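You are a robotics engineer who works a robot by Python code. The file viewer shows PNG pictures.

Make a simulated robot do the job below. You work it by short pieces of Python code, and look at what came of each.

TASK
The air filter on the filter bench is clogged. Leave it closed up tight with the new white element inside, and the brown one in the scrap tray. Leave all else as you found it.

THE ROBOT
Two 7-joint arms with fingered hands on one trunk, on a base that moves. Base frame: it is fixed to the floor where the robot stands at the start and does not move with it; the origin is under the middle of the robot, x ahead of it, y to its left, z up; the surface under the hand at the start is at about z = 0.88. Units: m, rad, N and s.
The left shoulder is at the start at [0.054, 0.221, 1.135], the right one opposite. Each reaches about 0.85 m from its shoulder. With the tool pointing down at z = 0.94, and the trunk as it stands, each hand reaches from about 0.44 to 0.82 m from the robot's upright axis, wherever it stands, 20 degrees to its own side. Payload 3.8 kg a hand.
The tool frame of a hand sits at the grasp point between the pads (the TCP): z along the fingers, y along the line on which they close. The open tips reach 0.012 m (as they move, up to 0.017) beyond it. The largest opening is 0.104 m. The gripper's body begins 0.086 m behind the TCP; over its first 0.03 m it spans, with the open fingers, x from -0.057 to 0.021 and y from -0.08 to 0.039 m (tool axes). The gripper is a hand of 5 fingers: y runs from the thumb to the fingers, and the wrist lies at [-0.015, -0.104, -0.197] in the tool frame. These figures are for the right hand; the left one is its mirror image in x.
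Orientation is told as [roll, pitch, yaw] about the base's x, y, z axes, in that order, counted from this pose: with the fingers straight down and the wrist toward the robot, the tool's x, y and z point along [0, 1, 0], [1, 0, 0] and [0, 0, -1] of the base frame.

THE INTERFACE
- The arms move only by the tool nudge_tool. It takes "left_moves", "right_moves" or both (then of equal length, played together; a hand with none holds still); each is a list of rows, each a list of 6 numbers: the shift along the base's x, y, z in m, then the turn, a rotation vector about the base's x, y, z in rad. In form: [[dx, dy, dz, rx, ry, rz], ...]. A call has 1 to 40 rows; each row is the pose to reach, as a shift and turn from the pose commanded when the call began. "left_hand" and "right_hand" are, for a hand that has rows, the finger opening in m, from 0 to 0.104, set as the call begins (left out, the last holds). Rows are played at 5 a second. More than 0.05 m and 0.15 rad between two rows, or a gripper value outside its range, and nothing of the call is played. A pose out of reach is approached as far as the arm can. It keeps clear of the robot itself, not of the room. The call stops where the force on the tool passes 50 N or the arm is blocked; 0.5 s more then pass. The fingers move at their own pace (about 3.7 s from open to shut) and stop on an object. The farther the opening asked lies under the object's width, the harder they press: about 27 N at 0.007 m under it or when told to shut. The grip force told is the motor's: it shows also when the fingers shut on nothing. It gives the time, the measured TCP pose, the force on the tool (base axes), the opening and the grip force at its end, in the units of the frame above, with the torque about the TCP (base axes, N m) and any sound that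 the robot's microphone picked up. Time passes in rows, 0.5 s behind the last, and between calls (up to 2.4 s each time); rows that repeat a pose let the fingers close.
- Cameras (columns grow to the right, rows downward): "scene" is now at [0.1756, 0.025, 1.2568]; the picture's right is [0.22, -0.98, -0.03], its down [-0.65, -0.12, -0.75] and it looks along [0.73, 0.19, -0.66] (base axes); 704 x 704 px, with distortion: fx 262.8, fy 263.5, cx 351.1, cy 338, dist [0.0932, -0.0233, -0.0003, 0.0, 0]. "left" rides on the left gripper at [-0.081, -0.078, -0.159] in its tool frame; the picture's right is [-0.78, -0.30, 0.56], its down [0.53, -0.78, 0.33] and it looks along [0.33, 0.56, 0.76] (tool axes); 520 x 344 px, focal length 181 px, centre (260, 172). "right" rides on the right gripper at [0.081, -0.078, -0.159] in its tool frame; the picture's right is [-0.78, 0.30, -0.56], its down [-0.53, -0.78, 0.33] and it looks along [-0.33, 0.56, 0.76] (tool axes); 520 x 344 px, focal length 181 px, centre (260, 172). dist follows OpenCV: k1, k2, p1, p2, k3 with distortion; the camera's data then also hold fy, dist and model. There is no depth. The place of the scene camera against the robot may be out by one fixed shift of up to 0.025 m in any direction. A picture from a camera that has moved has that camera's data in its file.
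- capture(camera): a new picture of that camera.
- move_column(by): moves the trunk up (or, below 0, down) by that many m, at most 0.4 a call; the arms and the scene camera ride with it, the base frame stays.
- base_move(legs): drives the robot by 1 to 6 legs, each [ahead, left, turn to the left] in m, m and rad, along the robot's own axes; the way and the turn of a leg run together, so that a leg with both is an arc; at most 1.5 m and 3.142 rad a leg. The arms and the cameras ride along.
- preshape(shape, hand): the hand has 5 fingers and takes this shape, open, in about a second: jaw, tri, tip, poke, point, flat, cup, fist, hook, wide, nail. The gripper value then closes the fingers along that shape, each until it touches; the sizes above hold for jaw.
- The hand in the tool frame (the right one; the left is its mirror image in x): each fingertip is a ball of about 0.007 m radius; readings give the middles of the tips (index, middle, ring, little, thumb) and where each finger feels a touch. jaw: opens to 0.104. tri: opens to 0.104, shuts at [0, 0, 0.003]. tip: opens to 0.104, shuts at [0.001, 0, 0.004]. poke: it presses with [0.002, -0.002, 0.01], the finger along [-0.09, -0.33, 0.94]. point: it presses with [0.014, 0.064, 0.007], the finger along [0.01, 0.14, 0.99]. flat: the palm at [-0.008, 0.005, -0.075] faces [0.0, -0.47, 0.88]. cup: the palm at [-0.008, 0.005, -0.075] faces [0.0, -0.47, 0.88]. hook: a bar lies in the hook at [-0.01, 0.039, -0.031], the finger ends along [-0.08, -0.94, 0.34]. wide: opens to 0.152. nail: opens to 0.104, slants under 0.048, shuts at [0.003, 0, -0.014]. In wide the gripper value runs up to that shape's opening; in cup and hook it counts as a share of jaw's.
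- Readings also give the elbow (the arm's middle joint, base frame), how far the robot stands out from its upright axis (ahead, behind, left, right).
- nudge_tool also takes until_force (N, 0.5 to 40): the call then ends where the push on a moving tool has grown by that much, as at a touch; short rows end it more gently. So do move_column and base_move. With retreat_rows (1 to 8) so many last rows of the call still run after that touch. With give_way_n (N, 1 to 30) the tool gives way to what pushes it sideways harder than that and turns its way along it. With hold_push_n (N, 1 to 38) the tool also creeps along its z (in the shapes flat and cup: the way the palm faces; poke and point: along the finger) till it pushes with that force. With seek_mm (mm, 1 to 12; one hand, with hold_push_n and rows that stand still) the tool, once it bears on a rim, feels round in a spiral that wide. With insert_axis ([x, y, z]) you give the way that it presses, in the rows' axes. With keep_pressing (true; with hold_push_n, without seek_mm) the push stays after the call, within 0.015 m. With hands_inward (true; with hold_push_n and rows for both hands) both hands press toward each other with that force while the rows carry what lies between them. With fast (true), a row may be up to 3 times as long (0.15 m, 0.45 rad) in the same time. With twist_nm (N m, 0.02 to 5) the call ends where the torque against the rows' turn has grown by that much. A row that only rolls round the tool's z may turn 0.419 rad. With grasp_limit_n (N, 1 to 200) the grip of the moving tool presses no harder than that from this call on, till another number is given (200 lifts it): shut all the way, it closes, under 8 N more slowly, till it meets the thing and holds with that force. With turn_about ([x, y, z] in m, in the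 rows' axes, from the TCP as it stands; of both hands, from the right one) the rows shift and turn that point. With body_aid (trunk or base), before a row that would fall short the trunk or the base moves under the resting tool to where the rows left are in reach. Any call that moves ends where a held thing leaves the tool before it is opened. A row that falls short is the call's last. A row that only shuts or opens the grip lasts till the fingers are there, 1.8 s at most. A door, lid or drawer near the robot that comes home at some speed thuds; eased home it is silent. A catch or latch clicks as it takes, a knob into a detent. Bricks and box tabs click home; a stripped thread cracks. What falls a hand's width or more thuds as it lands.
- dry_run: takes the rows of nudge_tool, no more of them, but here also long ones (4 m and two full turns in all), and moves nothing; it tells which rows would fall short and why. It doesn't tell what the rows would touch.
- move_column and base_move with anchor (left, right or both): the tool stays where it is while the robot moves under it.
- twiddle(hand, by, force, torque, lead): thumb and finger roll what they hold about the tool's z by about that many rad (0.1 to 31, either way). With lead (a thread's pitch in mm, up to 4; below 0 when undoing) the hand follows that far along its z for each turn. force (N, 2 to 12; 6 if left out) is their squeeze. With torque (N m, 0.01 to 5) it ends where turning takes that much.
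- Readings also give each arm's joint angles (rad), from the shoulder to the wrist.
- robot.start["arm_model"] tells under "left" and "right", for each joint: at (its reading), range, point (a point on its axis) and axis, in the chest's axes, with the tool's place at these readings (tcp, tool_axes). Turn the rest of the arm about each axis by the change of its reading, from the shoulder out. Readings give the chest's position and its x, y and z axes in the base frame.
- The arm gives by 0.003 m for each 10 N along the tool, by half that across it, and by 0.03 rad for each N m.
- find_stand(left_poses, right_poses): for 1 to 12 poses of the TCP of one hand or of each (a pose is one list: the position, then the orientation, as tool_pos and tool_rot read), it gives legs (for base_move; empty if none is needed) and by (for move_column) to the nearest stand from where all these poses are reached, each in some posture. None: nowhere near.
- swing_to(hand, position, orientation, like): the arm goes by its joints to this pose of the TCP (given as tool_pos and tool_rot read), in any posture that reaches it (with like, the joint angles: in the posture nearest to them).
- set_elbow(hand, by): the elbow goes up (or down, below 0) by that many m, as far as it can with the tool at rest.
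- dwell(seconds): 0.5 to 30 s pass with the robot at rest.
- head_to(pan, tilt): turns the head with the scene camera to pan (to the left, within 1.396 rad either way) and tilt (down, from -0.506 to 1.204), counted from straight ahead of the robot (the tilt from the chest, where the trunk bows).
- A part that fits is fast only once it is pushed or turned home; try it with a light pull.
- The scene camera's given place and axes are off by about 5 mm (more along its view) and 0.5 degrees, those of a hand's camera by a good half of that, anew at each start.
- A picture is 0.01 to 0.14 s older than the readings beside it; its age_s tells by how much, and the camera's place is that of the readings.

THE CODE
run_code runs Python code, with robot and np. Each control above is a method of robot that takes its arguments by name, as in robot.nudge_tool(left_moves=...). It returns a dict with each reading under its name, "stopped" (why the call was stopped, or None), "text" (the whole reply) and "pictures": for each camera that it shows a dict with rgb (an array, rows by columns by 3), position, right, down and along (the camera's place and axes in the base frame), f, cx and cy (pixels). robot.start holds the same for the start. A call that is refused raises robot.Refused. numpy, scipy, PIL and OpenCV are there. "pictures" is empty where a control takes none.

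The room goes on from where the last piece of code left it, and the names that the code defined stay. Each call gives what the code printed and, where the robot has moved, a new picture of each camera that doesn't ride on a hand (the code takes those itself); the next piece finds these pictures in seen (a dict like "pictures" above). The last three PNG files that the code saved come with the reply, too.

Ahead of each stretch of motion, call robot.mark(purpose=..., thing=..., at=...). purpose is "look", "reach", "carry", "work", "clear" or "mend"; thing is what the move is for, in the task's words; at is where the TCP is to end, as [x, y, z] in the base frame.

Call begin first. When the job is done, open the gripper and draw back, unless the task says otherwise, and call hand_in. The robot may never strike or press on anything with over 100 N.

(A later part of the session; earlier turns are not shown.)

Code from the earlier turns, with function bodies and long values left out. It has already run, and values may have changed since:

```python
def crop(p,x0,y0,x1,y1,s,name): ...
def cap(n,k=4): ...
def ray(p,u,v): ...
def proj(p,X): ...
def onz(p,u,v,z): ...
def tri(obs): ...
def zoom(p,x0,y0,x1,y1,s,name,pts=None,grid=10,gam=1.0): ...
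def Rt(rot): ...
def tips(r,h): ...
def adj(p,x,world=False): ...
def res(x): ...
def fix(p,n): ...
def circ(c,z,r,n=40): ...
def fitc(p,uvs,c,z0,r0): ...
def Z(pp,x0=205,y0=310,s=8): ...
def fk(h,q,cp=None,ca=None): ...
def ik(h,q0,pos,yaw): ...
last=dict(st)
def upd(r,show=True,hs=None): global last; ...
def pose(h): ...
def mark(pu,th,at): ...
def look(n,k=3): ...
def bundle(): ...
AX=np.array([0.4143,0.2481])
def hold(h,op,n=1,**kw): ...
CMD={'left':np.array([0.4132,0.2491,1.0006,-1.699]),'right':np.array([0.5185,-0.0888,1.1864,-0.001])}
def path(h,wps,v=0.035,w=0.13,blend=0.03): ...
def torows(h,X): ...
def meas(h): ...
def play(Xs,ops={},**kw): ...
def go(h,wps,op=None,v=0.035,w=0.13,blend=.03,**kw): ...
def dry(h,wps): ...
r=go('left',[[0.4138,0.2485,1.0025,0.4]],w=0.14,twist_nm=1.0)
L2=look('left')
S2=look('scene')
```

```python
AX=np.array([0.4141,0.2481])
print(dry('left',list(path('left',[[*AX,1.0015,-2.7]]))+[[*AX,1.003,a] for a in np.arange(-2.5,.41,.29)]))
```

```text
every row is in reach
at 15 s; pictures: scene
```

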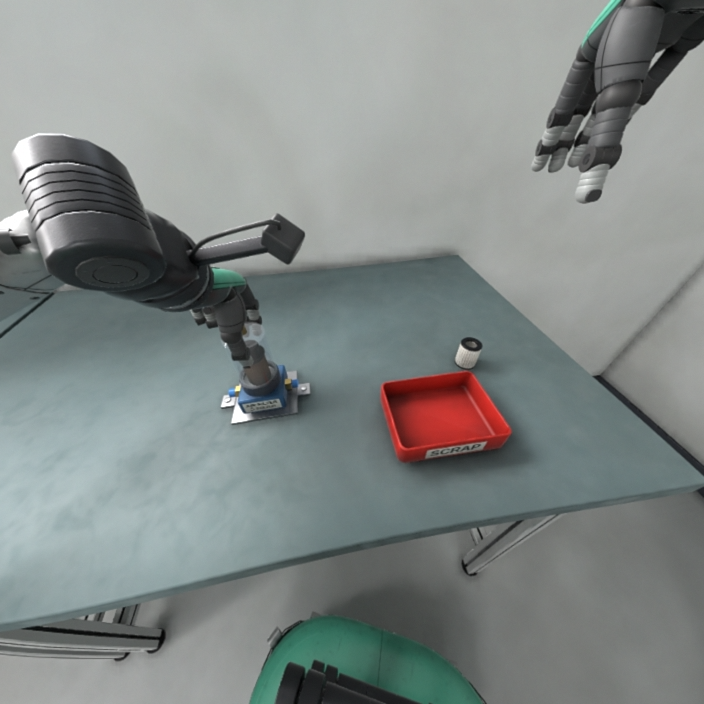

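```python
def back(h,wp,op,w=0.145,**kw):
    X=np.vstack([CMD[h],CMD[h],path(h,[wp],w=w)]); return play({h:X},{h:op},**kw)
def grip(h,op,n=2,**kw): return play({h:[CMD[h]]*n},{h:op},**kw)
r=back('left',[*AX,1.0015,-2.7],0.07)
r=grip('left',0.039)
r=go('left',[[*AX,1.0035,0.1],[*AX,1.0058,0.4]],w=0.14,twist_nm=1.0)
print(r['left_fingertips'],r['left_joint angles'])
L2=look('left');S2=look('scene')
zoom(L2,190,130,370,300,5,'a.png'); zoom(S2,170,270,320,430,6,'b.png')
```

```text
t 21.9 stopped: None
  left pos [0.4129, 0.249, 1.0014] rot [0.001, -0.003, -2.704] F [-0.7, 0.7, -0.1] T [-0.03, -0.04, -0.02] open 0.0724 gf 0.0 elbow [0.2405, 0.4489, 1.1375]
    left joints allow a turn about the tool's z of : [1.222, -4.712]
t 23.4 stopped: None
  left pos [0.413, 0.249, 1.001] rot [0.001, -0.003, -2.703] F [-0.7, -1.1, 0.0] T [0.02, -0.04, 0.03] open 0.0408 gf 16.8 elbow [0.2405, 0.4489, 1.1375]
    left_mean force : [-0.49, -0.18, -0.2]
    left_touch : [[-0.0084, 0.0255, 0.0035], [0.0078, 0.0246, 0.0038], None, None, [-0.0004, -0.0275, 0.0027]]
    right_mean force : [-0.11, 0.1, -0.01]
    left joints allow a turn about the tool's z of : [1.222, -4.712]
t 28.9 stopped: None
  left pos [0.4163, 0.2477, 1.0023] rot [0.001, -0.004, 0.399] F [4.2, -3.0, -4.0] T [-0.03, 0.0, -0.04] open 0.0435 gf 16.4 elbow [0.1446, 0.4996, 1.1444]
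    left_touch : [[-0.0078, 0.0251, 0.0036], [0.0084, 0.0252, 0.0046], None, None, [0.0005, -0.0285, 0.0032]]
    left joints allow a turn about the tool's z of : [4.189, -1.745]
[[-0.0087, 0.0289, 0.004], [0.009, 0.0298, 0.0049], [0.0245, -0.0039, -0.0649], [0.0374, -0.0064, -0.0707], [-0.0006, -0.0337, 0.0028]] [1.744, 1.351, -1.333, 2.461, 1.119, -1.669, 1.438]
at 29 s; pictures: scene, a.png, b.png
```

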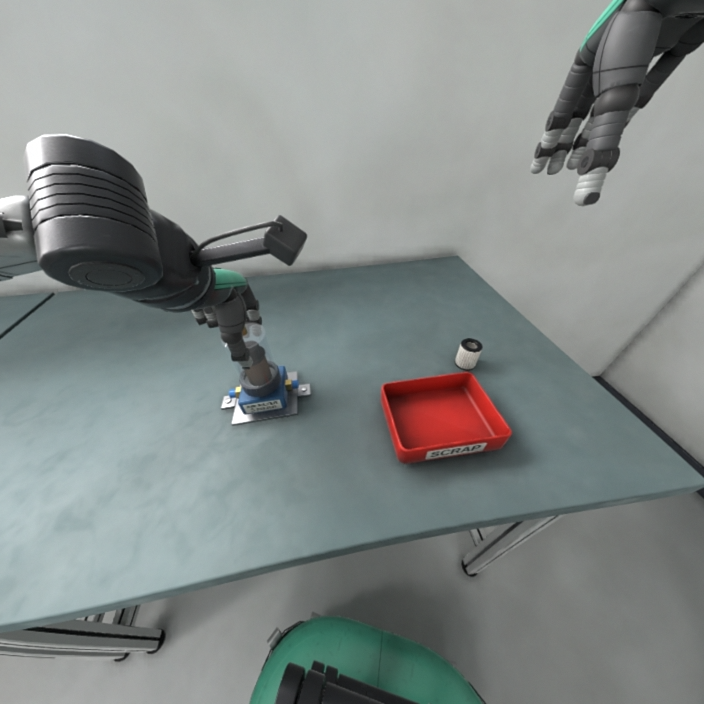

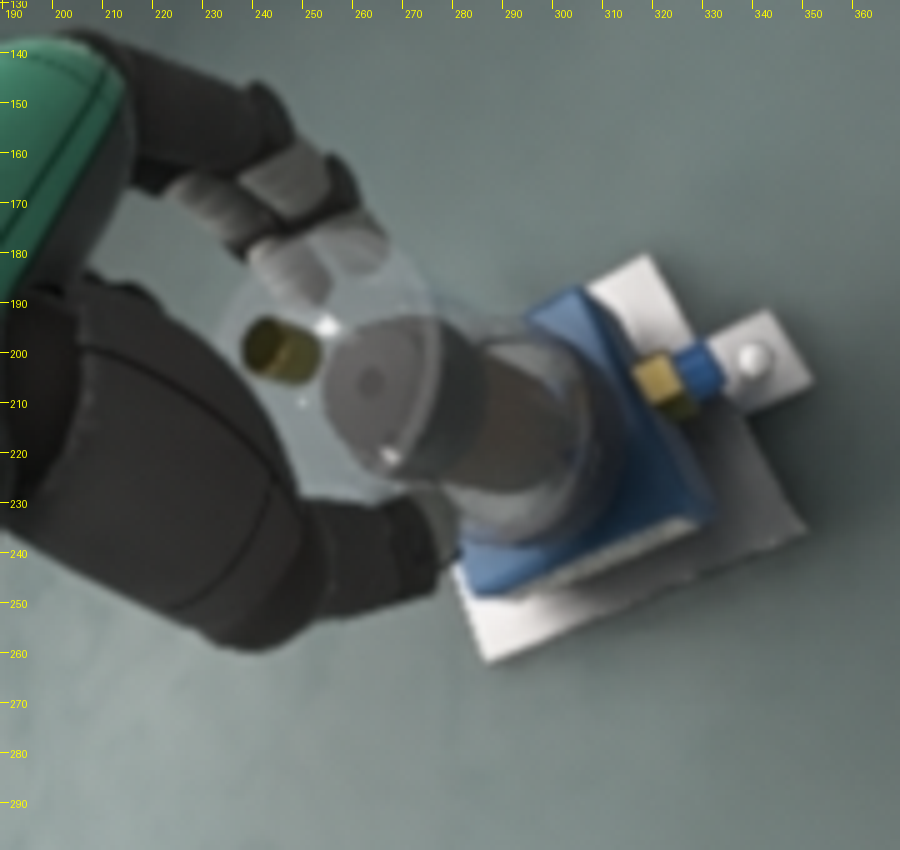

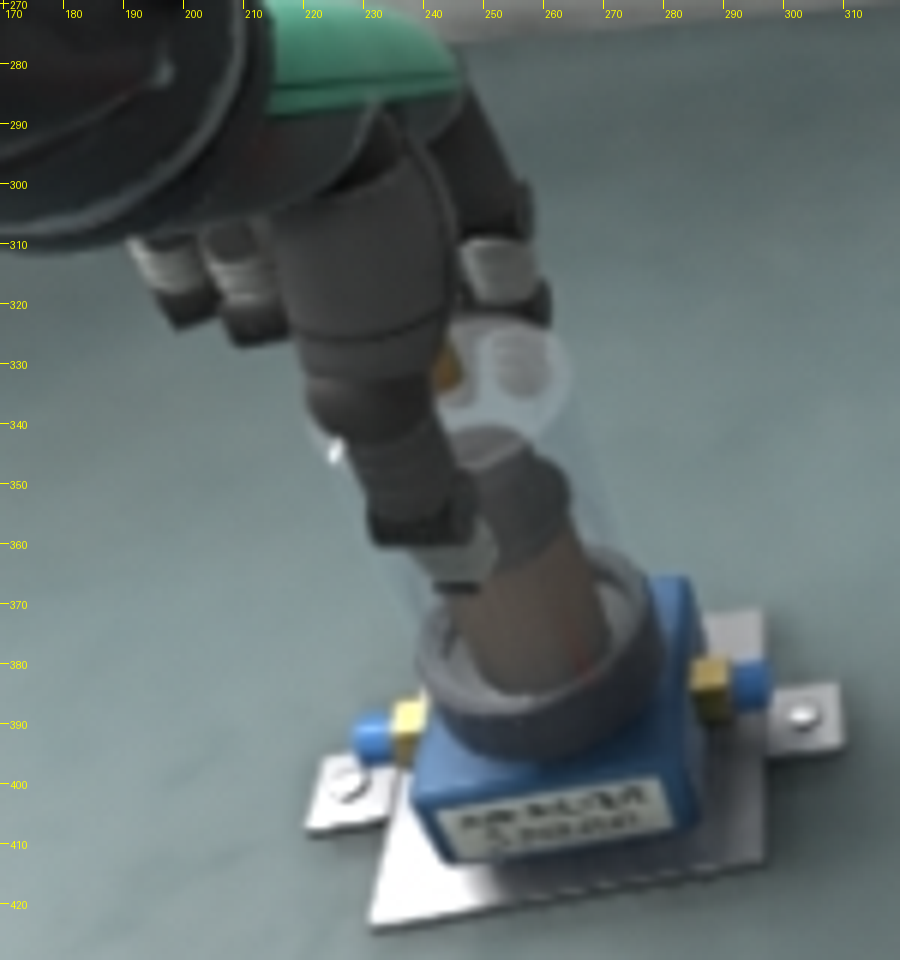

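```python
AX=np.array([0.4147,0.2478]); G=np.array([0.0012,-0.0008,0])
def at(c,z,yaw,g=None):
    g=G if g is None else g
    o=Rt([0,0,yaw])@g; return [c[0]-o[0],c[1]-o[1],z,yaw]
def arc(c,z0,z1,y0,y1,g=None,n=8): return [at(c,z0+(z1-z0)*t,y0+(y1-y0)*t,g) for t in np.linspace(0,1,n+1)[1:]]
r=back('left',at(AX,1.0025,-2.7),0.068)
r=grip('left',0.039)
r=go('left',arc(AX,1.0025,1.0045,-2.7,0.1)+[at(AX,1.007,0.4)],w=0.14,twist_nm=1.0)
print(r['left_fingertips'],r['left_joint angles'])
L2=look('left');S2=look('scene')
zoom(L2,190,130,370,300,5,'a.png'); zoom(S2,170,270,320,430,6,'b.png')
```

```text
t 36.4 stopped: None
  left pos [0.4129, 0.2478, 1.0026] rot [-0.004, 0.003, -2.701] F [0.4, -0.7, 0.3] T [0.05, 0.01, -0.01] open 0.0683 gf 0.0 elbow [0.2379, 0.4484, 1.1367]
    left joints allow a turn about the tool's z of : [1.222, -4.712]
t 37.9 stopped: None
  left pos [0.4134, 0.2482, 1.0018] rot [-0.004, 0.003, -2.7] F [1.8, 1.6, 1.3] T [0.02, 0.05, 0.06] open 0.0419 gf 15.7 elbow [0.2379, 0.4484, 1.1367]
    left_mean force : [0.98, 0.77, 0.1]
    left_touch : [[-0.0074, 0.0252, 0.0039], [0.0083, 0.0261, 0.0034], None, None, [0.0003, -0.0284, 0.0039]]
    right_mean force : [-0.03, 0.1, 0.04]
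    left joints allow a turn about the tool's z of : [1.222, -4.712]
t 43.4 stopped: None
  left pos [0.4154, 0.2469, 1.0046] rot [-0.004, 0.0, 0.395] F [-2.3, 0.0, -8.8] T [0.0, -0.05, -0.04] open 0.0436 gf 16.9 elbow [0.1464, 0.4969, 1.145]
    left_touch : [[-0.0075, 0.0248, 0.0039], [0.0082, 0.0246, 0.0037], None, None, [0.0012, -0.0283, 0.0025]]
    left joints allow a turn about the tool's z of : [4.189, -1.745]
[[-0.0091, 0.0294, 0.0042], [0.0095, 0.0305, 0.0036], [0.0253, -0.0055, -0.0646], [0.0364, -0.0057, -0.0709], [-0.0001, -0.0334, 0.0024]] [1.773, 1.349, -1.358, 2.454, 1.131, -1.662, 1.438]
at 43 s; pictures: scene, a.png, b.png
```

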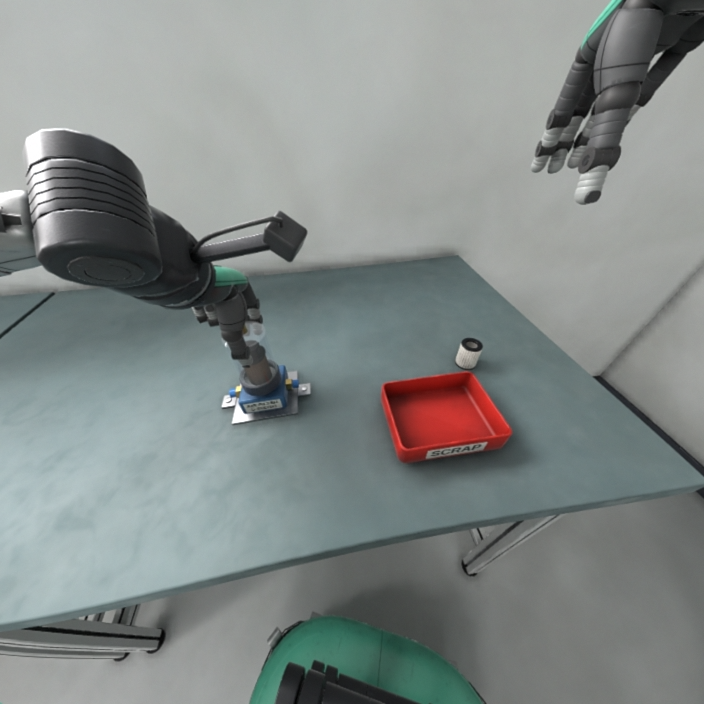

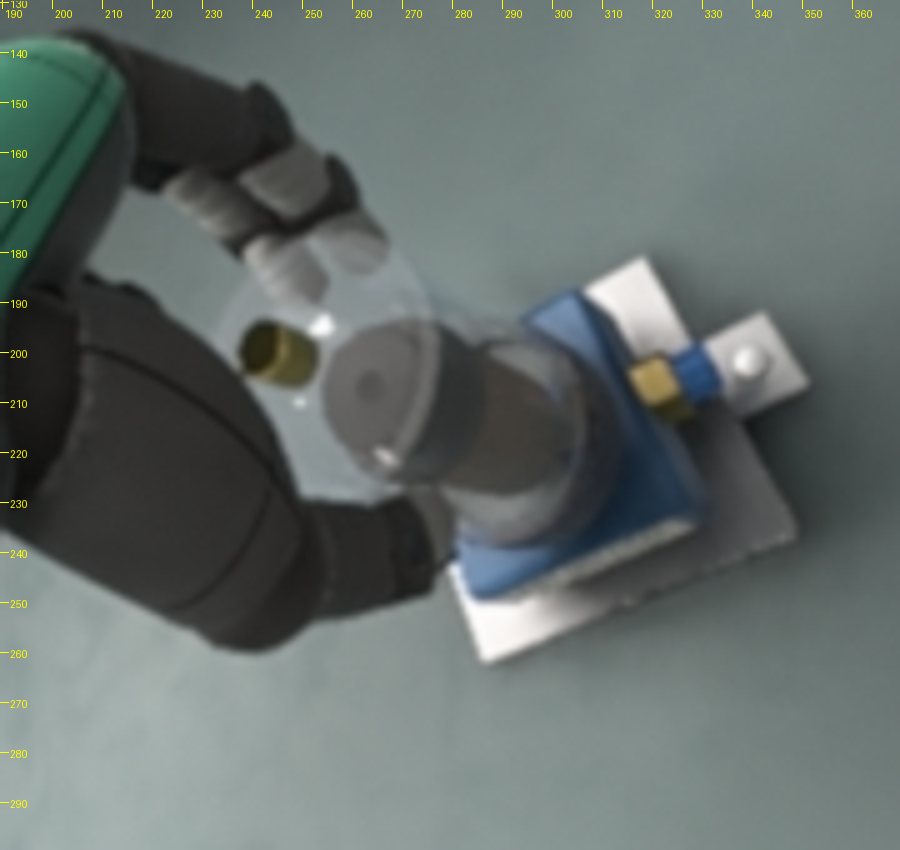

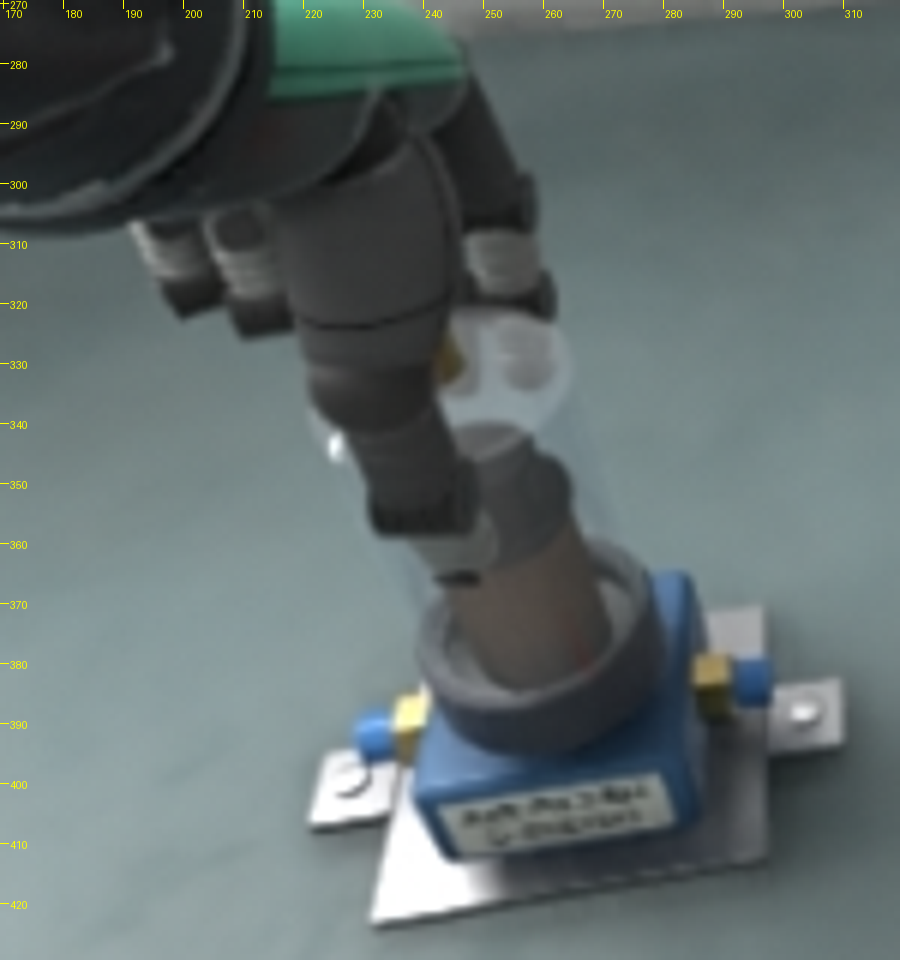

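```python
r=back('left',at(AX,1.003,-2.7),0.068)
r=grip('left',0.039)
r=go('left',arc(AX,1.003,1.0043,-2.7,0.1)+[at(AX,1.0068,0.4)],w=0.14,twist_nm=1.0)
print(r['left_fingertips'],r['left_joint angles'])
L2=look('left');S2=look('scene')
zoom(L2,190,130,370,300,5,'a.png'); zoom(S2,170,270,320,430,6,'b.png')
```

```text
t 50.6 stopped: None
  left pos [0.4127, 0.2484, 1.0032] rot [0.002, -0.003, -2.702] F [-0.2, 0.4, 0.4] T [0.02, 0.01, 0.02] open 0.0692 gf 0.0 elbow [0.2397, 0.4507, 1.1351]
    left joints allow a turn about the tool's z of : [1.222, -4.712]
t 52.1 stopped: None
  left pos [0.4126, 0.2487, 1.0031] rot [0.002, -0.003, -2.702] F [0.1, 1.0, -0.3] T [0.01, -0.01, -0.04] open 0.0416 gf 15.9 elbow [0.2369, 0.4512, 1.1373]
    left_mean force : [0.11, 0.3, -0.1]
    left_touch : [[-0.0071, 0.0252, 0.0042], [0.0094, 0.0249, 0.0039], None, None, [0.0004, -0.0277, 0.0034]]
    right_mean force : [0.0, -0.17, -0.03]
    left joints allow a turn about the tool's z of : [1.222, -4.712]
t 57.6 stopped: None
  left pos [0.4168, 0.2473, 1.0034] rot [-0.001, -0.001, 0.398] F [0.5, 0.8, -6.4] T [0.03, -0.02, -0.09] open 0.0429 gf 16.6 elbow [0.1506, 0.4985, 1.1432]
    left_touch : [[-0.0066, 0.024, 0.0042], [0.008, 0.0254, 0.0037], None, None, [-0.0004, -0.0289, 0.003]]
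    left joints allow a turn about the tool's z of : [4.189, -1.745]
[[-0.009, 0.0275, 0.0043], [0.0082, 0.0286, 0.0043], [0.0252, -0.0041, -0.0642], [0.037, -0.0062, -0.0695], [-0.0002, -0.0339, 0.0028]] [1.738, 1.346, -1.325, 2.452, 1.124, -1.669, 1.435]
at 58 s; pictures: scene, a.png, b.png
```

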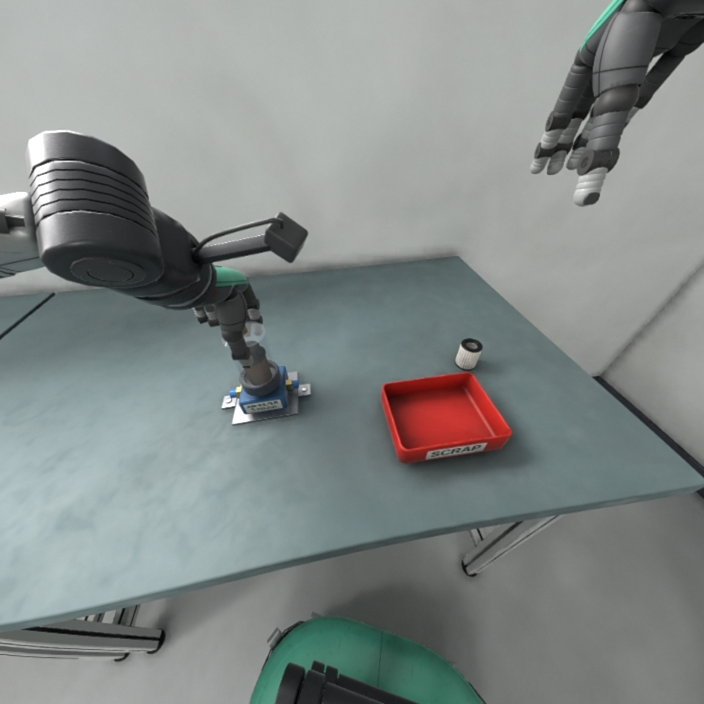

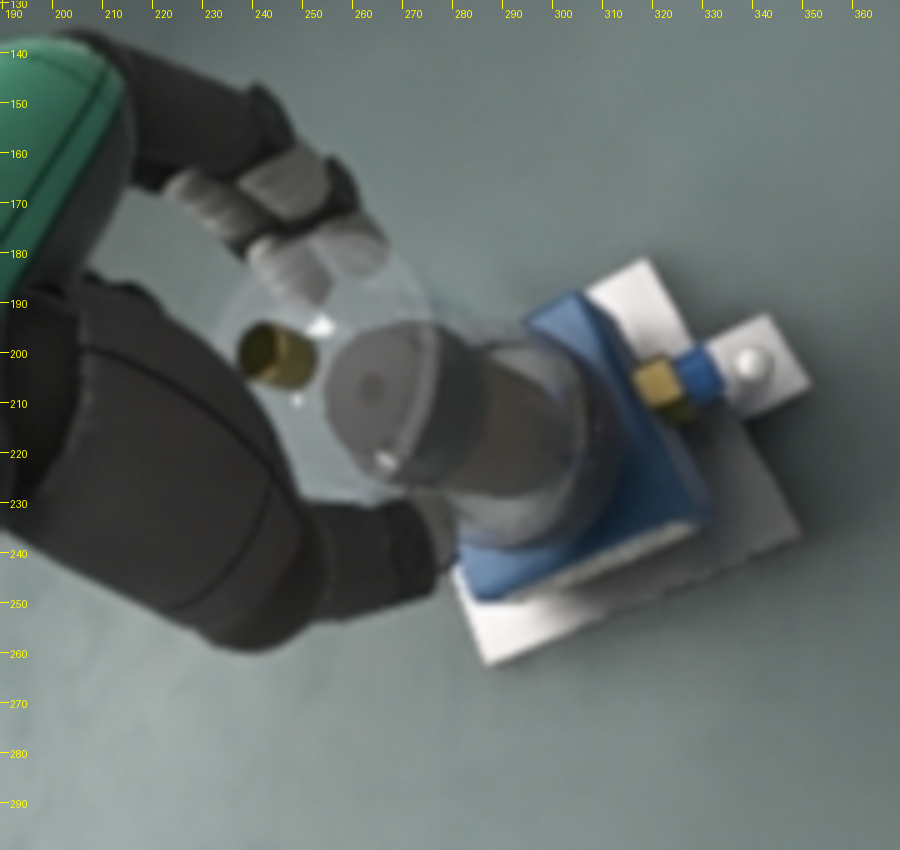

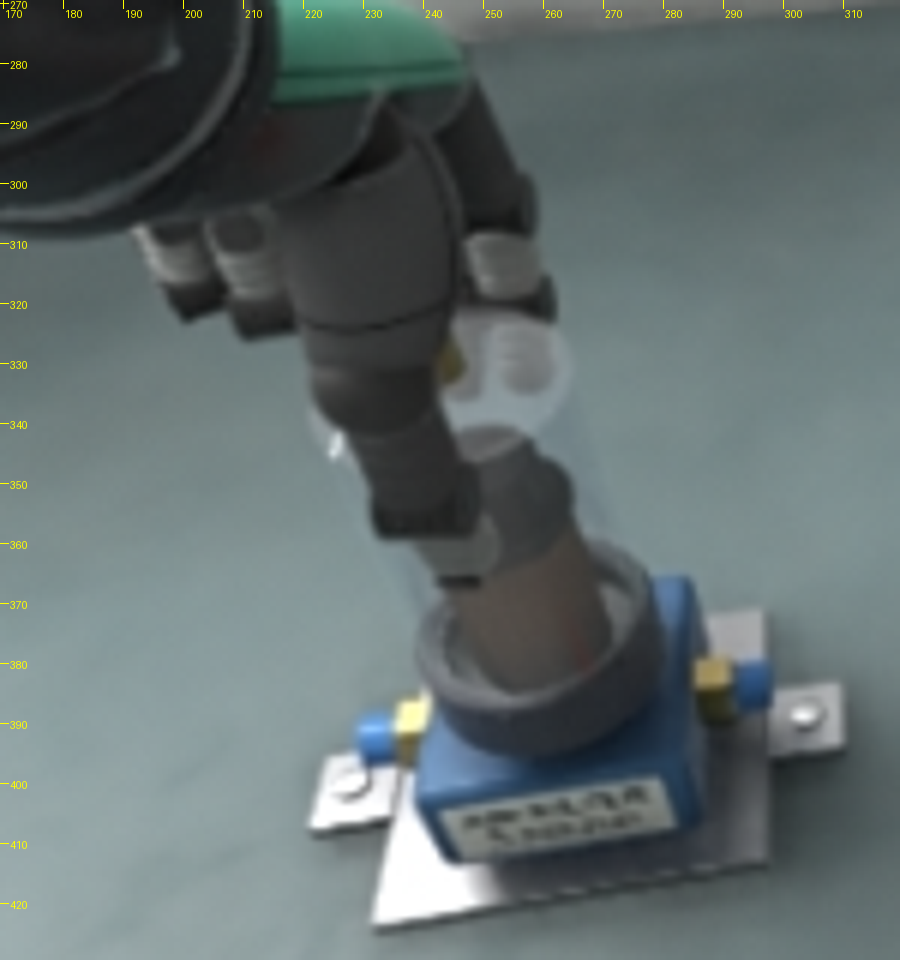

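```python
r=back('left',at(AX,1.0035,-2.7),0.068)
r=grip('left',0.039)
r=go('left',arc(AX,1.0035,1.0048,-2.7,0.1)+[at(AX,1.0073,0.4)],w=0.14,twist_nm=1.0)
print(r['left_fingertips'],r['left_joint angles'])
L2=look('left');S2=look('scene')
zoom(L2,190,130,370,300,5,'a.png'); zoom(S2,170,270,320,430,6,'b.png')
```

```text
t 65.0 stopped: None
  left pos [0.4118, 0.2486, 1.004] rot [0.002, 0.0, -2.704] F [-0.2, -0.1, -1.0] T [0.02, 0.02, -0.03] open 0.0693 gf 0.0 elbow [0.2399, 0.4472, 1.1429]
    left joints allow a turn about the tool's z of : [1.222, -4.712]
t 66.5 stopped: None
  left pos [0.4117, 0.2488, 1.0039] rot [0.0, 0.0, -2.702] F [-2.4, 1.3, 0.7] T [0.01, 0.07, -0.04] open 0.0417 gf 15.8 elbow [0.2371, 0.4528, 1.1399]
    left_mean force : [-0.5, -0.1, 0.22]
    left_touch : [[-0.0074, 0.0256, 0.0037], [0.0088, 0.0262, 0.0036], None, None, [-0.0001, -0.0279, 0.0029]]
    right_mean force : [0.17, 0.03, 0.14]
    left joints allow a turn about the tool's z of : [1.222, -4.712]
t 71.9 stopped: None
  left pos [0.4164, 0.2464, 1.0043] rot [-0.004, -0.003, 0.398] F [-0.1, -0.9, -5.3] T [-0.02, -0.05, -0.02] open 0.0436 gf 17.7 elbow [0.1444, 0.4998, 1.1469]
    left_touch : [[-0.0069, 0.0243, 0.0045], [0.0085, 0.0245, 0.0037], None, None, [0.0009, -0.0279, 0.0032]]
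    left joints allow a turn about the tool's z of : [4.189, -1.745]
[[-0.0095, 0.0295, 0.0035], [0.0088, 0.0299, 0.0042], [0.0249, -0.0043, -0.0652], [0.0365, -0.0057, -0.0697], [0.0006, -0.0326, 0.0032]] [1.784, 1.347, -1.375, 2.452, 1.127, -1.656, 1.443]
at 72 s; pictures: scene, a.png, b.png
```

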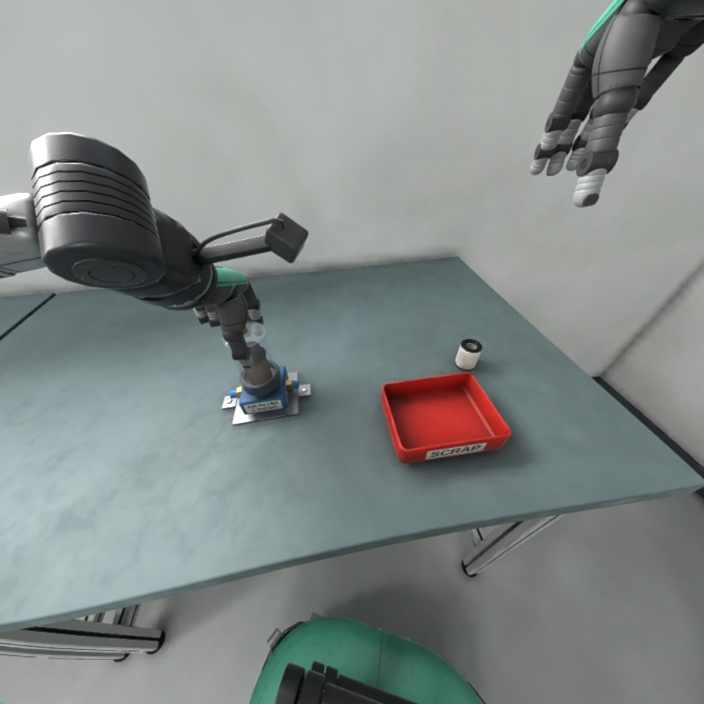

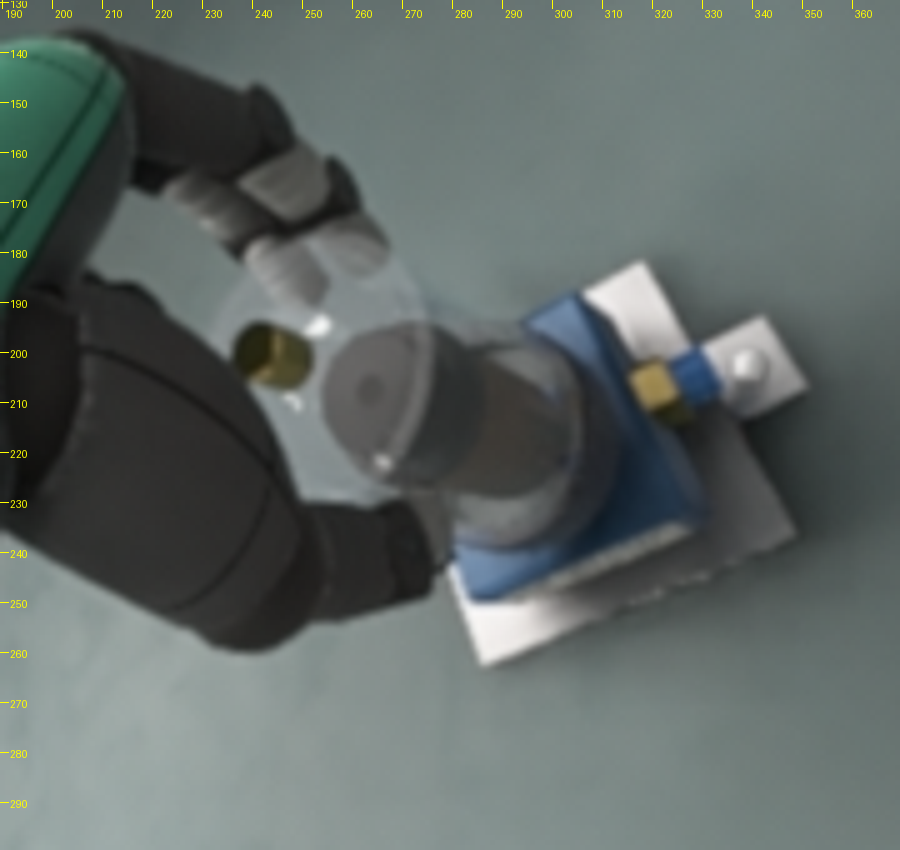

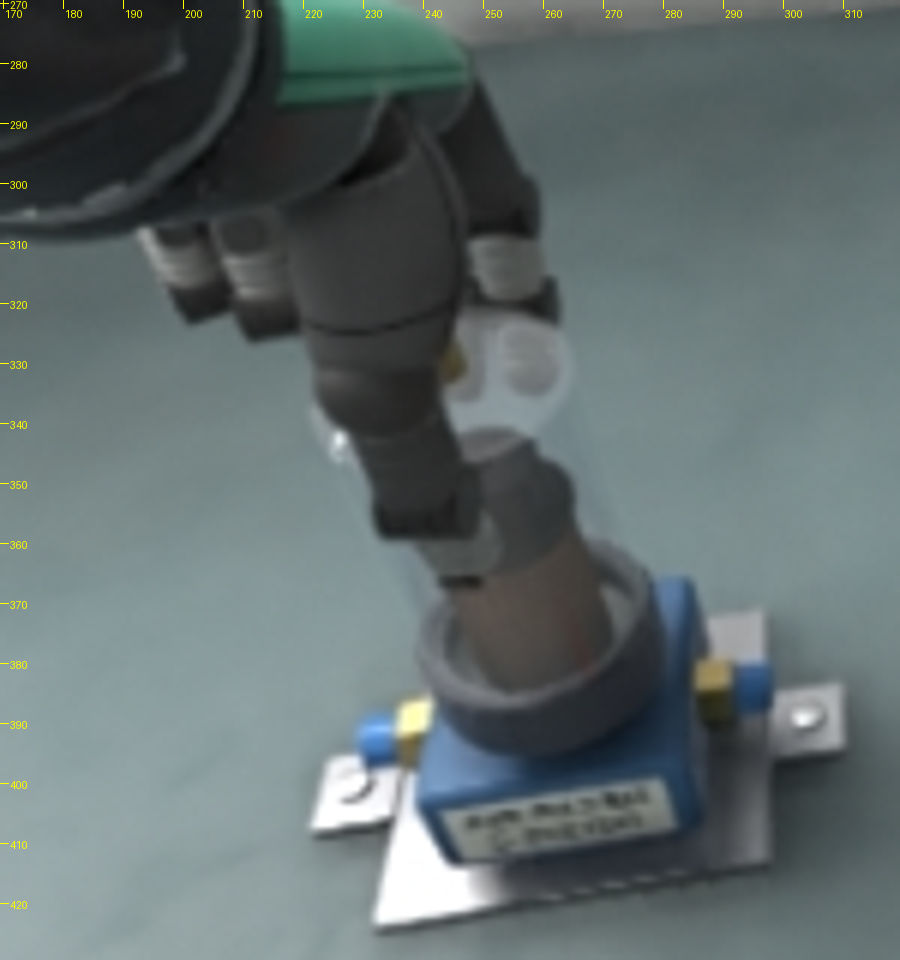

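```python
zz=1.0035; tot=14.4
for i in range(2):
    zz+=0.0008
    r=back('left',at(AX,zz,-2.7),0.068)
    r=grip('left',0.039)
    r=go('left',arc(AX,zz,zz+.0013,-2.7,0.1)+[at(AX,zz+.0038,0.4)],w=0.14,twist_nm=1.0); tot+=3.1
    if r['stopped'] or r['left_force'][2]>-2.5: break
print(tot,CMD['left'],r['left_fingertips'])
L2=look('left');S2=look('scene')
zoom(L2,190,130,370,300,5,'a.png'); zoom(S2,170,270,320,430,6,'b.png')
```

```text
t 78.7 stopped: None
  left pos [0.4134, 0.2482, 1.0033] rot [-0.003, -0.001, -2.705] F [0.1, -0.4, 0.2] T [-0.02, 0.01, 0.01] open 0.07 gf 0.0 elbow [0.2387, 0.4524, 1.1425]
    left joints allow a turn about the tool's z of : [1.222, -4.712]
t 80.2 stopped: None
  left pos [0.4138, 0.2479, 1.0032] rot [-0.003, 0.003, -2.701] F [-0.3, 0.7, 0.8] T [0.06, -0.03, -0.06] open 0.0417 gf 17.5 elbow [0.2387, 0.4524, 1.1425]
    left_mean force : [0.04, -0.25, 0.12]
    left_touch : [[-0.0071, 0.0255, 0.0046], [0.0075, 0.0263, 0.0039], None, None, [-0.0003, -0.0271, 0.0035]]
    right_mean force : [-0.09, 0.15, 0.09]
    left joints allow a turn about the tool's z of : [1.222, -4.712]
t 85.7 stopped: None
  left pos [0.4152, 0.2469, 1.0053] rot [-0.003, 0.001, 0.399] F [1.6, 0.4, -6.0] T [0.01, 0.01, -0.04] open 0.044 gf 18.9 elbow [0.1453, 0.4986, 1.1458]
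    left_touch : [[-0.0063, 0.025, 0.004], [0.009, 0.0255, 0.0042], None, None, [-0.0001, -0.0278, 0.0025]]
    left joints allow a turn about the tool's z of : [4.189, -1.745]
t 93.4 stopped: None
  left pos [0.4136, 0.2491, 1.005] rot [-0.004, -0.003, -2.7] F [-0.4, -0.5, -0.2] T [-0.01, -0.01, 0.02] open 0.0692 gf 0.2 elbow [0.235, 0.4506, 1.139]
    left joints allow a turn about the tool's z of : [1.222, -4.712]
t 94.9 stopped: None
  left pos [0.4139, 0.2495, 1.0046] rot [-0.004, -0.001, -2.698] F [2.1, 0.4, -0.1] T [0.01, -0.03, -0.01] open 0.0428 gf 19.0 elbow [0.235, 0.4506, 1.139]
    left_mean force : [0.6, 0.43, 0.18]
    left_touch : [[-0.0068, 0.0259, 0.0033], [0.0088, 0.0276, 0.0037], None, None, [-0.001, -0.0271, 0.0038]]
    right_mean force : [0.02, -0.07, 0.04]
    left joints allow a turn about the tool's z of : [1.222, -4.712]
t 100.3 stopped: None
  left pos [0.4149, 0.2483, 1.0091] rot [-0.002, -0.003, 0.398] F [-0.2, -0.4, -0.1] T [0.03, -0.05, 0.01] open 0.0441 gf 19.0 elbow [0.1466, 0.5002, 1.1515]
    left_touch : [[-0.0062, 0.0258, 0.0043], [0.009, 0.0256, 0.0039], None, None, [0.0003, -0.0275, 0.0031]]
    left joints allow a turn about the tool's z of : [4.189, -1.745]
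20.6 [0.4159 0.247  1.0089 0.4   ] [[-0.0086, 0.0299, 0.004], [0.0092, 0.0312, 0.0034], [0.0249, -0.0042, -0.0659], [0.0373, -0.0059, -0.0704], [-0.0004, -0.0332, 0.0028]]
at 100 s; pictures: scene, a.png, b.png
```

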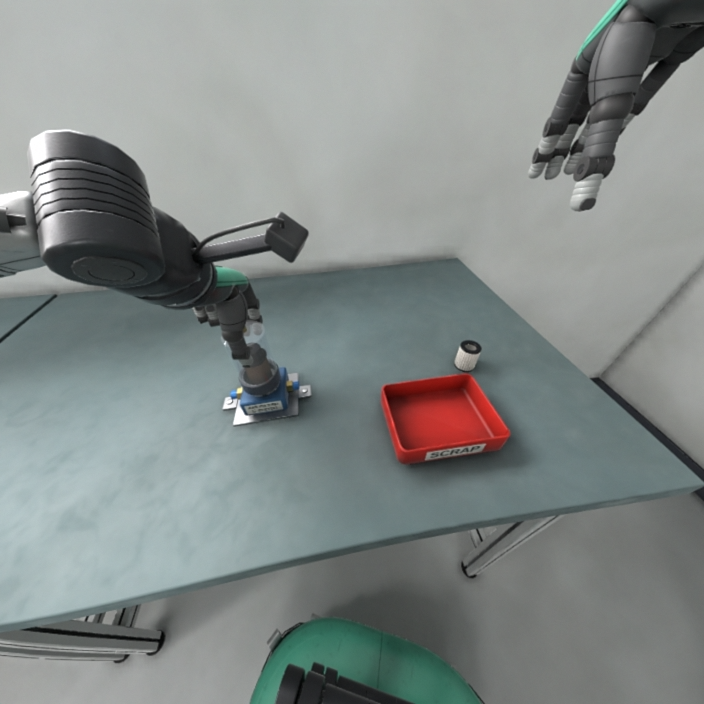

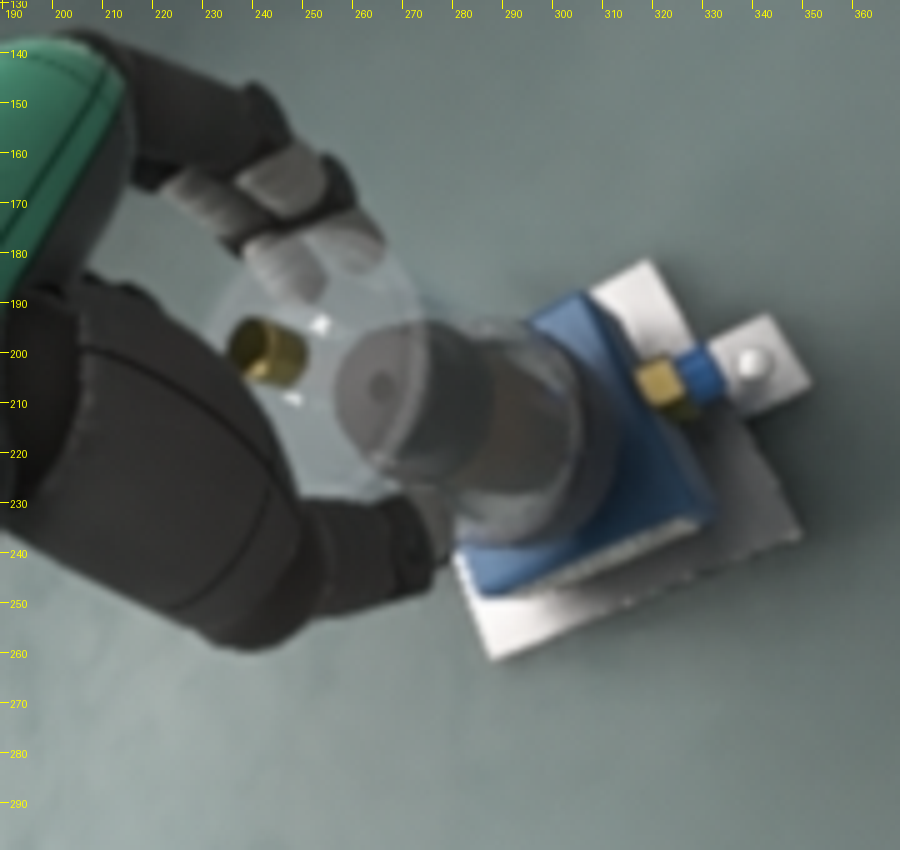

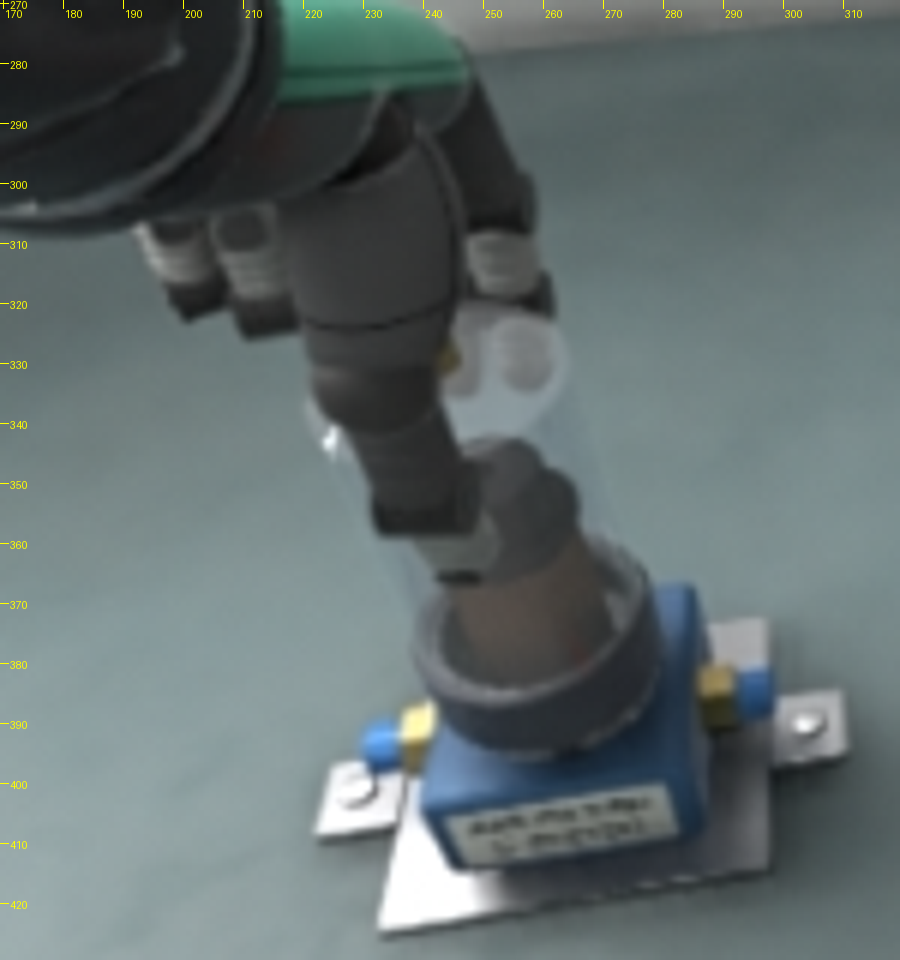

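```python
BW=np.array([0.45,0.40]); bowl_free=CMD['left'].copy(); Lfree=L2
mark('carry','air filter bowl',[*BW,0.964])
c=CMD['left']
r=go('left',[[c[0],c[1],1.112,0.4],[*BW,1.112,0.4],[*BW,0.978,0.4]],v=0.022,blend=0.02)
L3=look('left');S3=look('scene')
zoom(L3,190,130,370,300,5,'a.png'); zoom(S3,205,310,325,430,8,'b.png',gam=.7)
```

```text
t 104.9 stopped: None
  left pos [0.4494, 0.3999, 0.9772] rot [0.0, -0.001, 0.395] F [-0.1, 0.3, -0.3] T [0.03, 0.0, 0.05] open 0.0438 gf 20.1 elbow [0.0495, 0.5148, 1.15]
    left_touch : [[-0.0059, 0.0261, 0.0038], [0.0088, 0.0264, 0.0038], None, None, [0.0001, -0.0274, 0.0029]]
    left joints allow a turn about the tool's z of : [3.665, -1.047]
at 105 s; pictures: scene, a.png, b.png
```

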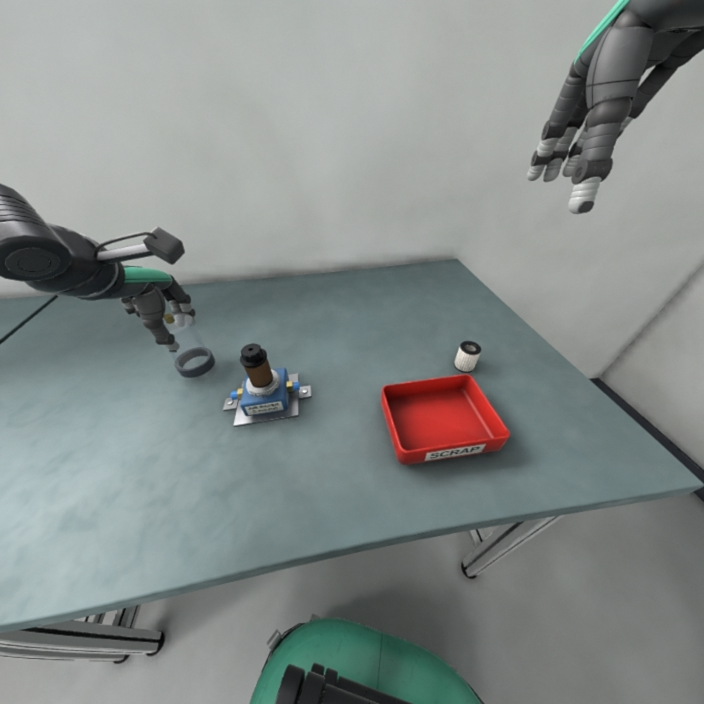

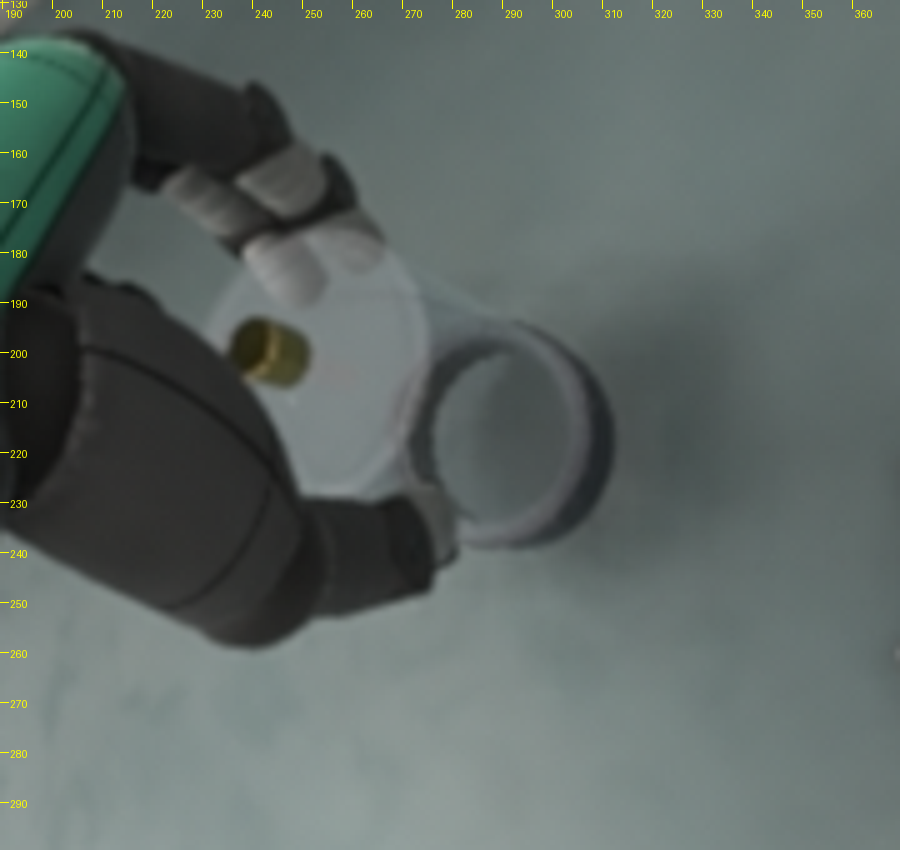

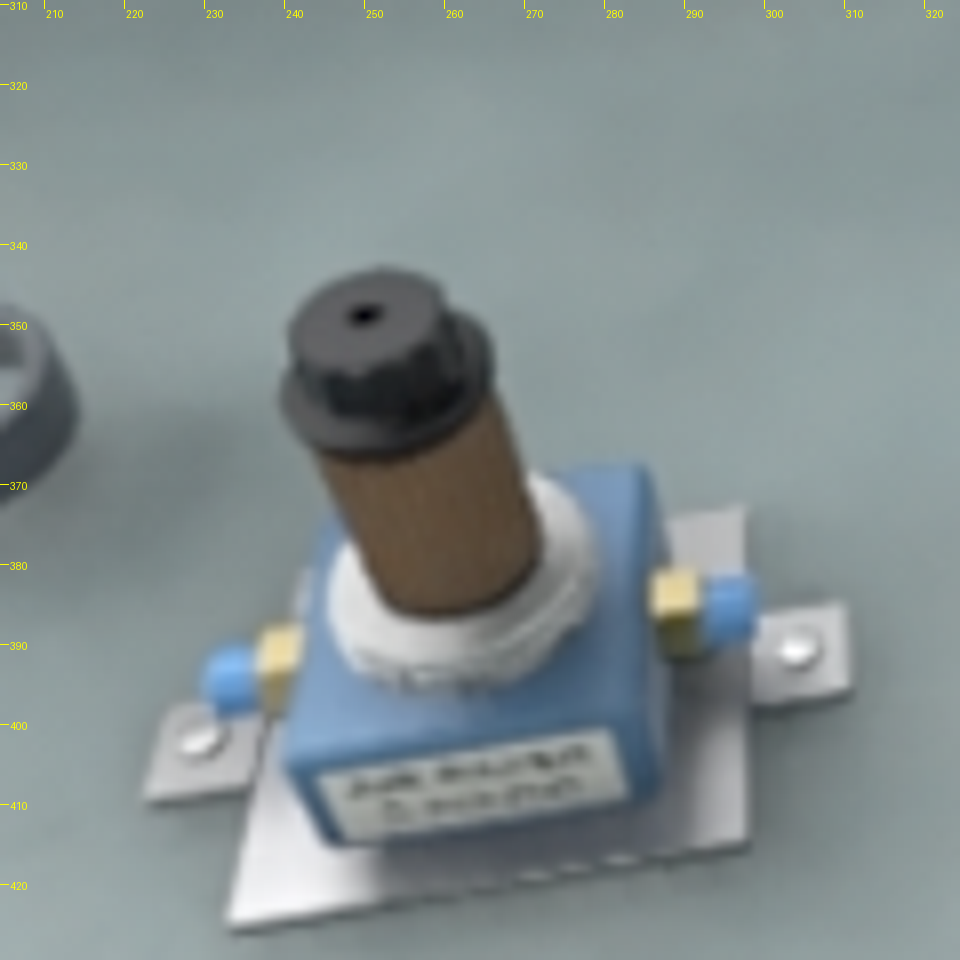

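```python
r=go('left',[[*BW,0.956,0.4]],v=0.003,until_force=2.5)
bowl_down=meas('left'); print(bowl_down, r['text'][:300])
print('nut hole',onz(S3,250.1,348.9,.998))
print('nut top',fitc(S3,Z([(288,335),(320,287),(385,267),(435,285),(442,315),(400,355),(335,372),(300,362)]),AX,.998,.014))
print('flange top',fitc(S3,Z([(281,395),(492,350),(470,313)]),AX,.98,.02))
print('flange bot',fitc(S3,Z([(310,448),(370,462),(440,440),(485,395)]),AX,.98,.02))
print('knob base',fitc(S3,Z([(330,413),(380,420),(440,395),(463,365)]),AX,.983,.014))
print('elem bottom',fitc(S3,Z([(385,605),(440,620),(510,595),(542,550)]),AX,.93,.018))
print('neck top',fitc(S3,Z([(328,595),(365,652),(430,668),(530,635),(592,540),(560,482)]),AX,.93,.024))
```

```text
t 107.2 stopped: stopped in row 9 (left hand): the force on the tool changed by as much as was asked; the commanded pose now lies on the row's line, as far along as the tool got
  left pos [0.4502, 0.4015, 0.9614] rot [0.0, -0.001, 0.395] F [0.1, 0.2, -1.1] T [0.01, -0.03, 0.02] open 0.0442 gf 18.8 elbow [0.0516, 0.516, 1.1443]
    left_touch : [[-0.0073, 0.0253, 0.0036], [0.0091, 0.0256, 0.0037], None, None, [-0.0004, -0.0276, 0.0033]]
    left joints allow a turn about the tool's z of : [3.665, -2.269]
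    stopped in row 9 (left hand) : the force on the tool changed by as much as was asked; the commanded pose now lies on the row's line, as far along as the tool got
[0.4502 0.4015 0.9614 0.395 ] t: 107.2
left_tool_pos: [0.4502, 0.4015, 0.9614]
left_tool_rot: [0.0, -0.001, 0.395]
left_force: [0.1, 0.2, -1.1]
left_ft_torque: [0.01, -0.03, 0.02]
left_opening: 0.0442
left_grasp_force: 18.8
left_shape: tri
left_fingertips: [[-0.0086, 0.0299, 0.004], [0.0092, 0.0312, 0.0034], [0.0249, -0.0042, -0
nut hole [0.4145 0.2488 0.998 ]
nut top (array([0.9976, 0.0135]), array([0.3731, 0.3243, 0.0259, 0.7517, 0.5303, 0.3592, 0.2662, 0.6074]))
flange top (array([0.9848, 0.0183]), array([0.4057, 0.189 , 0.2908]))
flange bot (array([0.9805, 0.0188]), array([0.2917, 0.4166, 0.054 , 0.7304]))
knob base (array([0.9848, 0.0134]), array([0.121 , 0.0491, 0.0487, 0.113 ]))
elem bottom (array([0.9324, 0.0169]), array([0.2646, 0.1188, 0.035 , 0.4235]))
neck top (array([0.9291, 0.0255]), array([0.3467, 0.0522, 0.2019, 0.0546, 0.4233, 0.1068]))
at 107 s; pictures: scene
```

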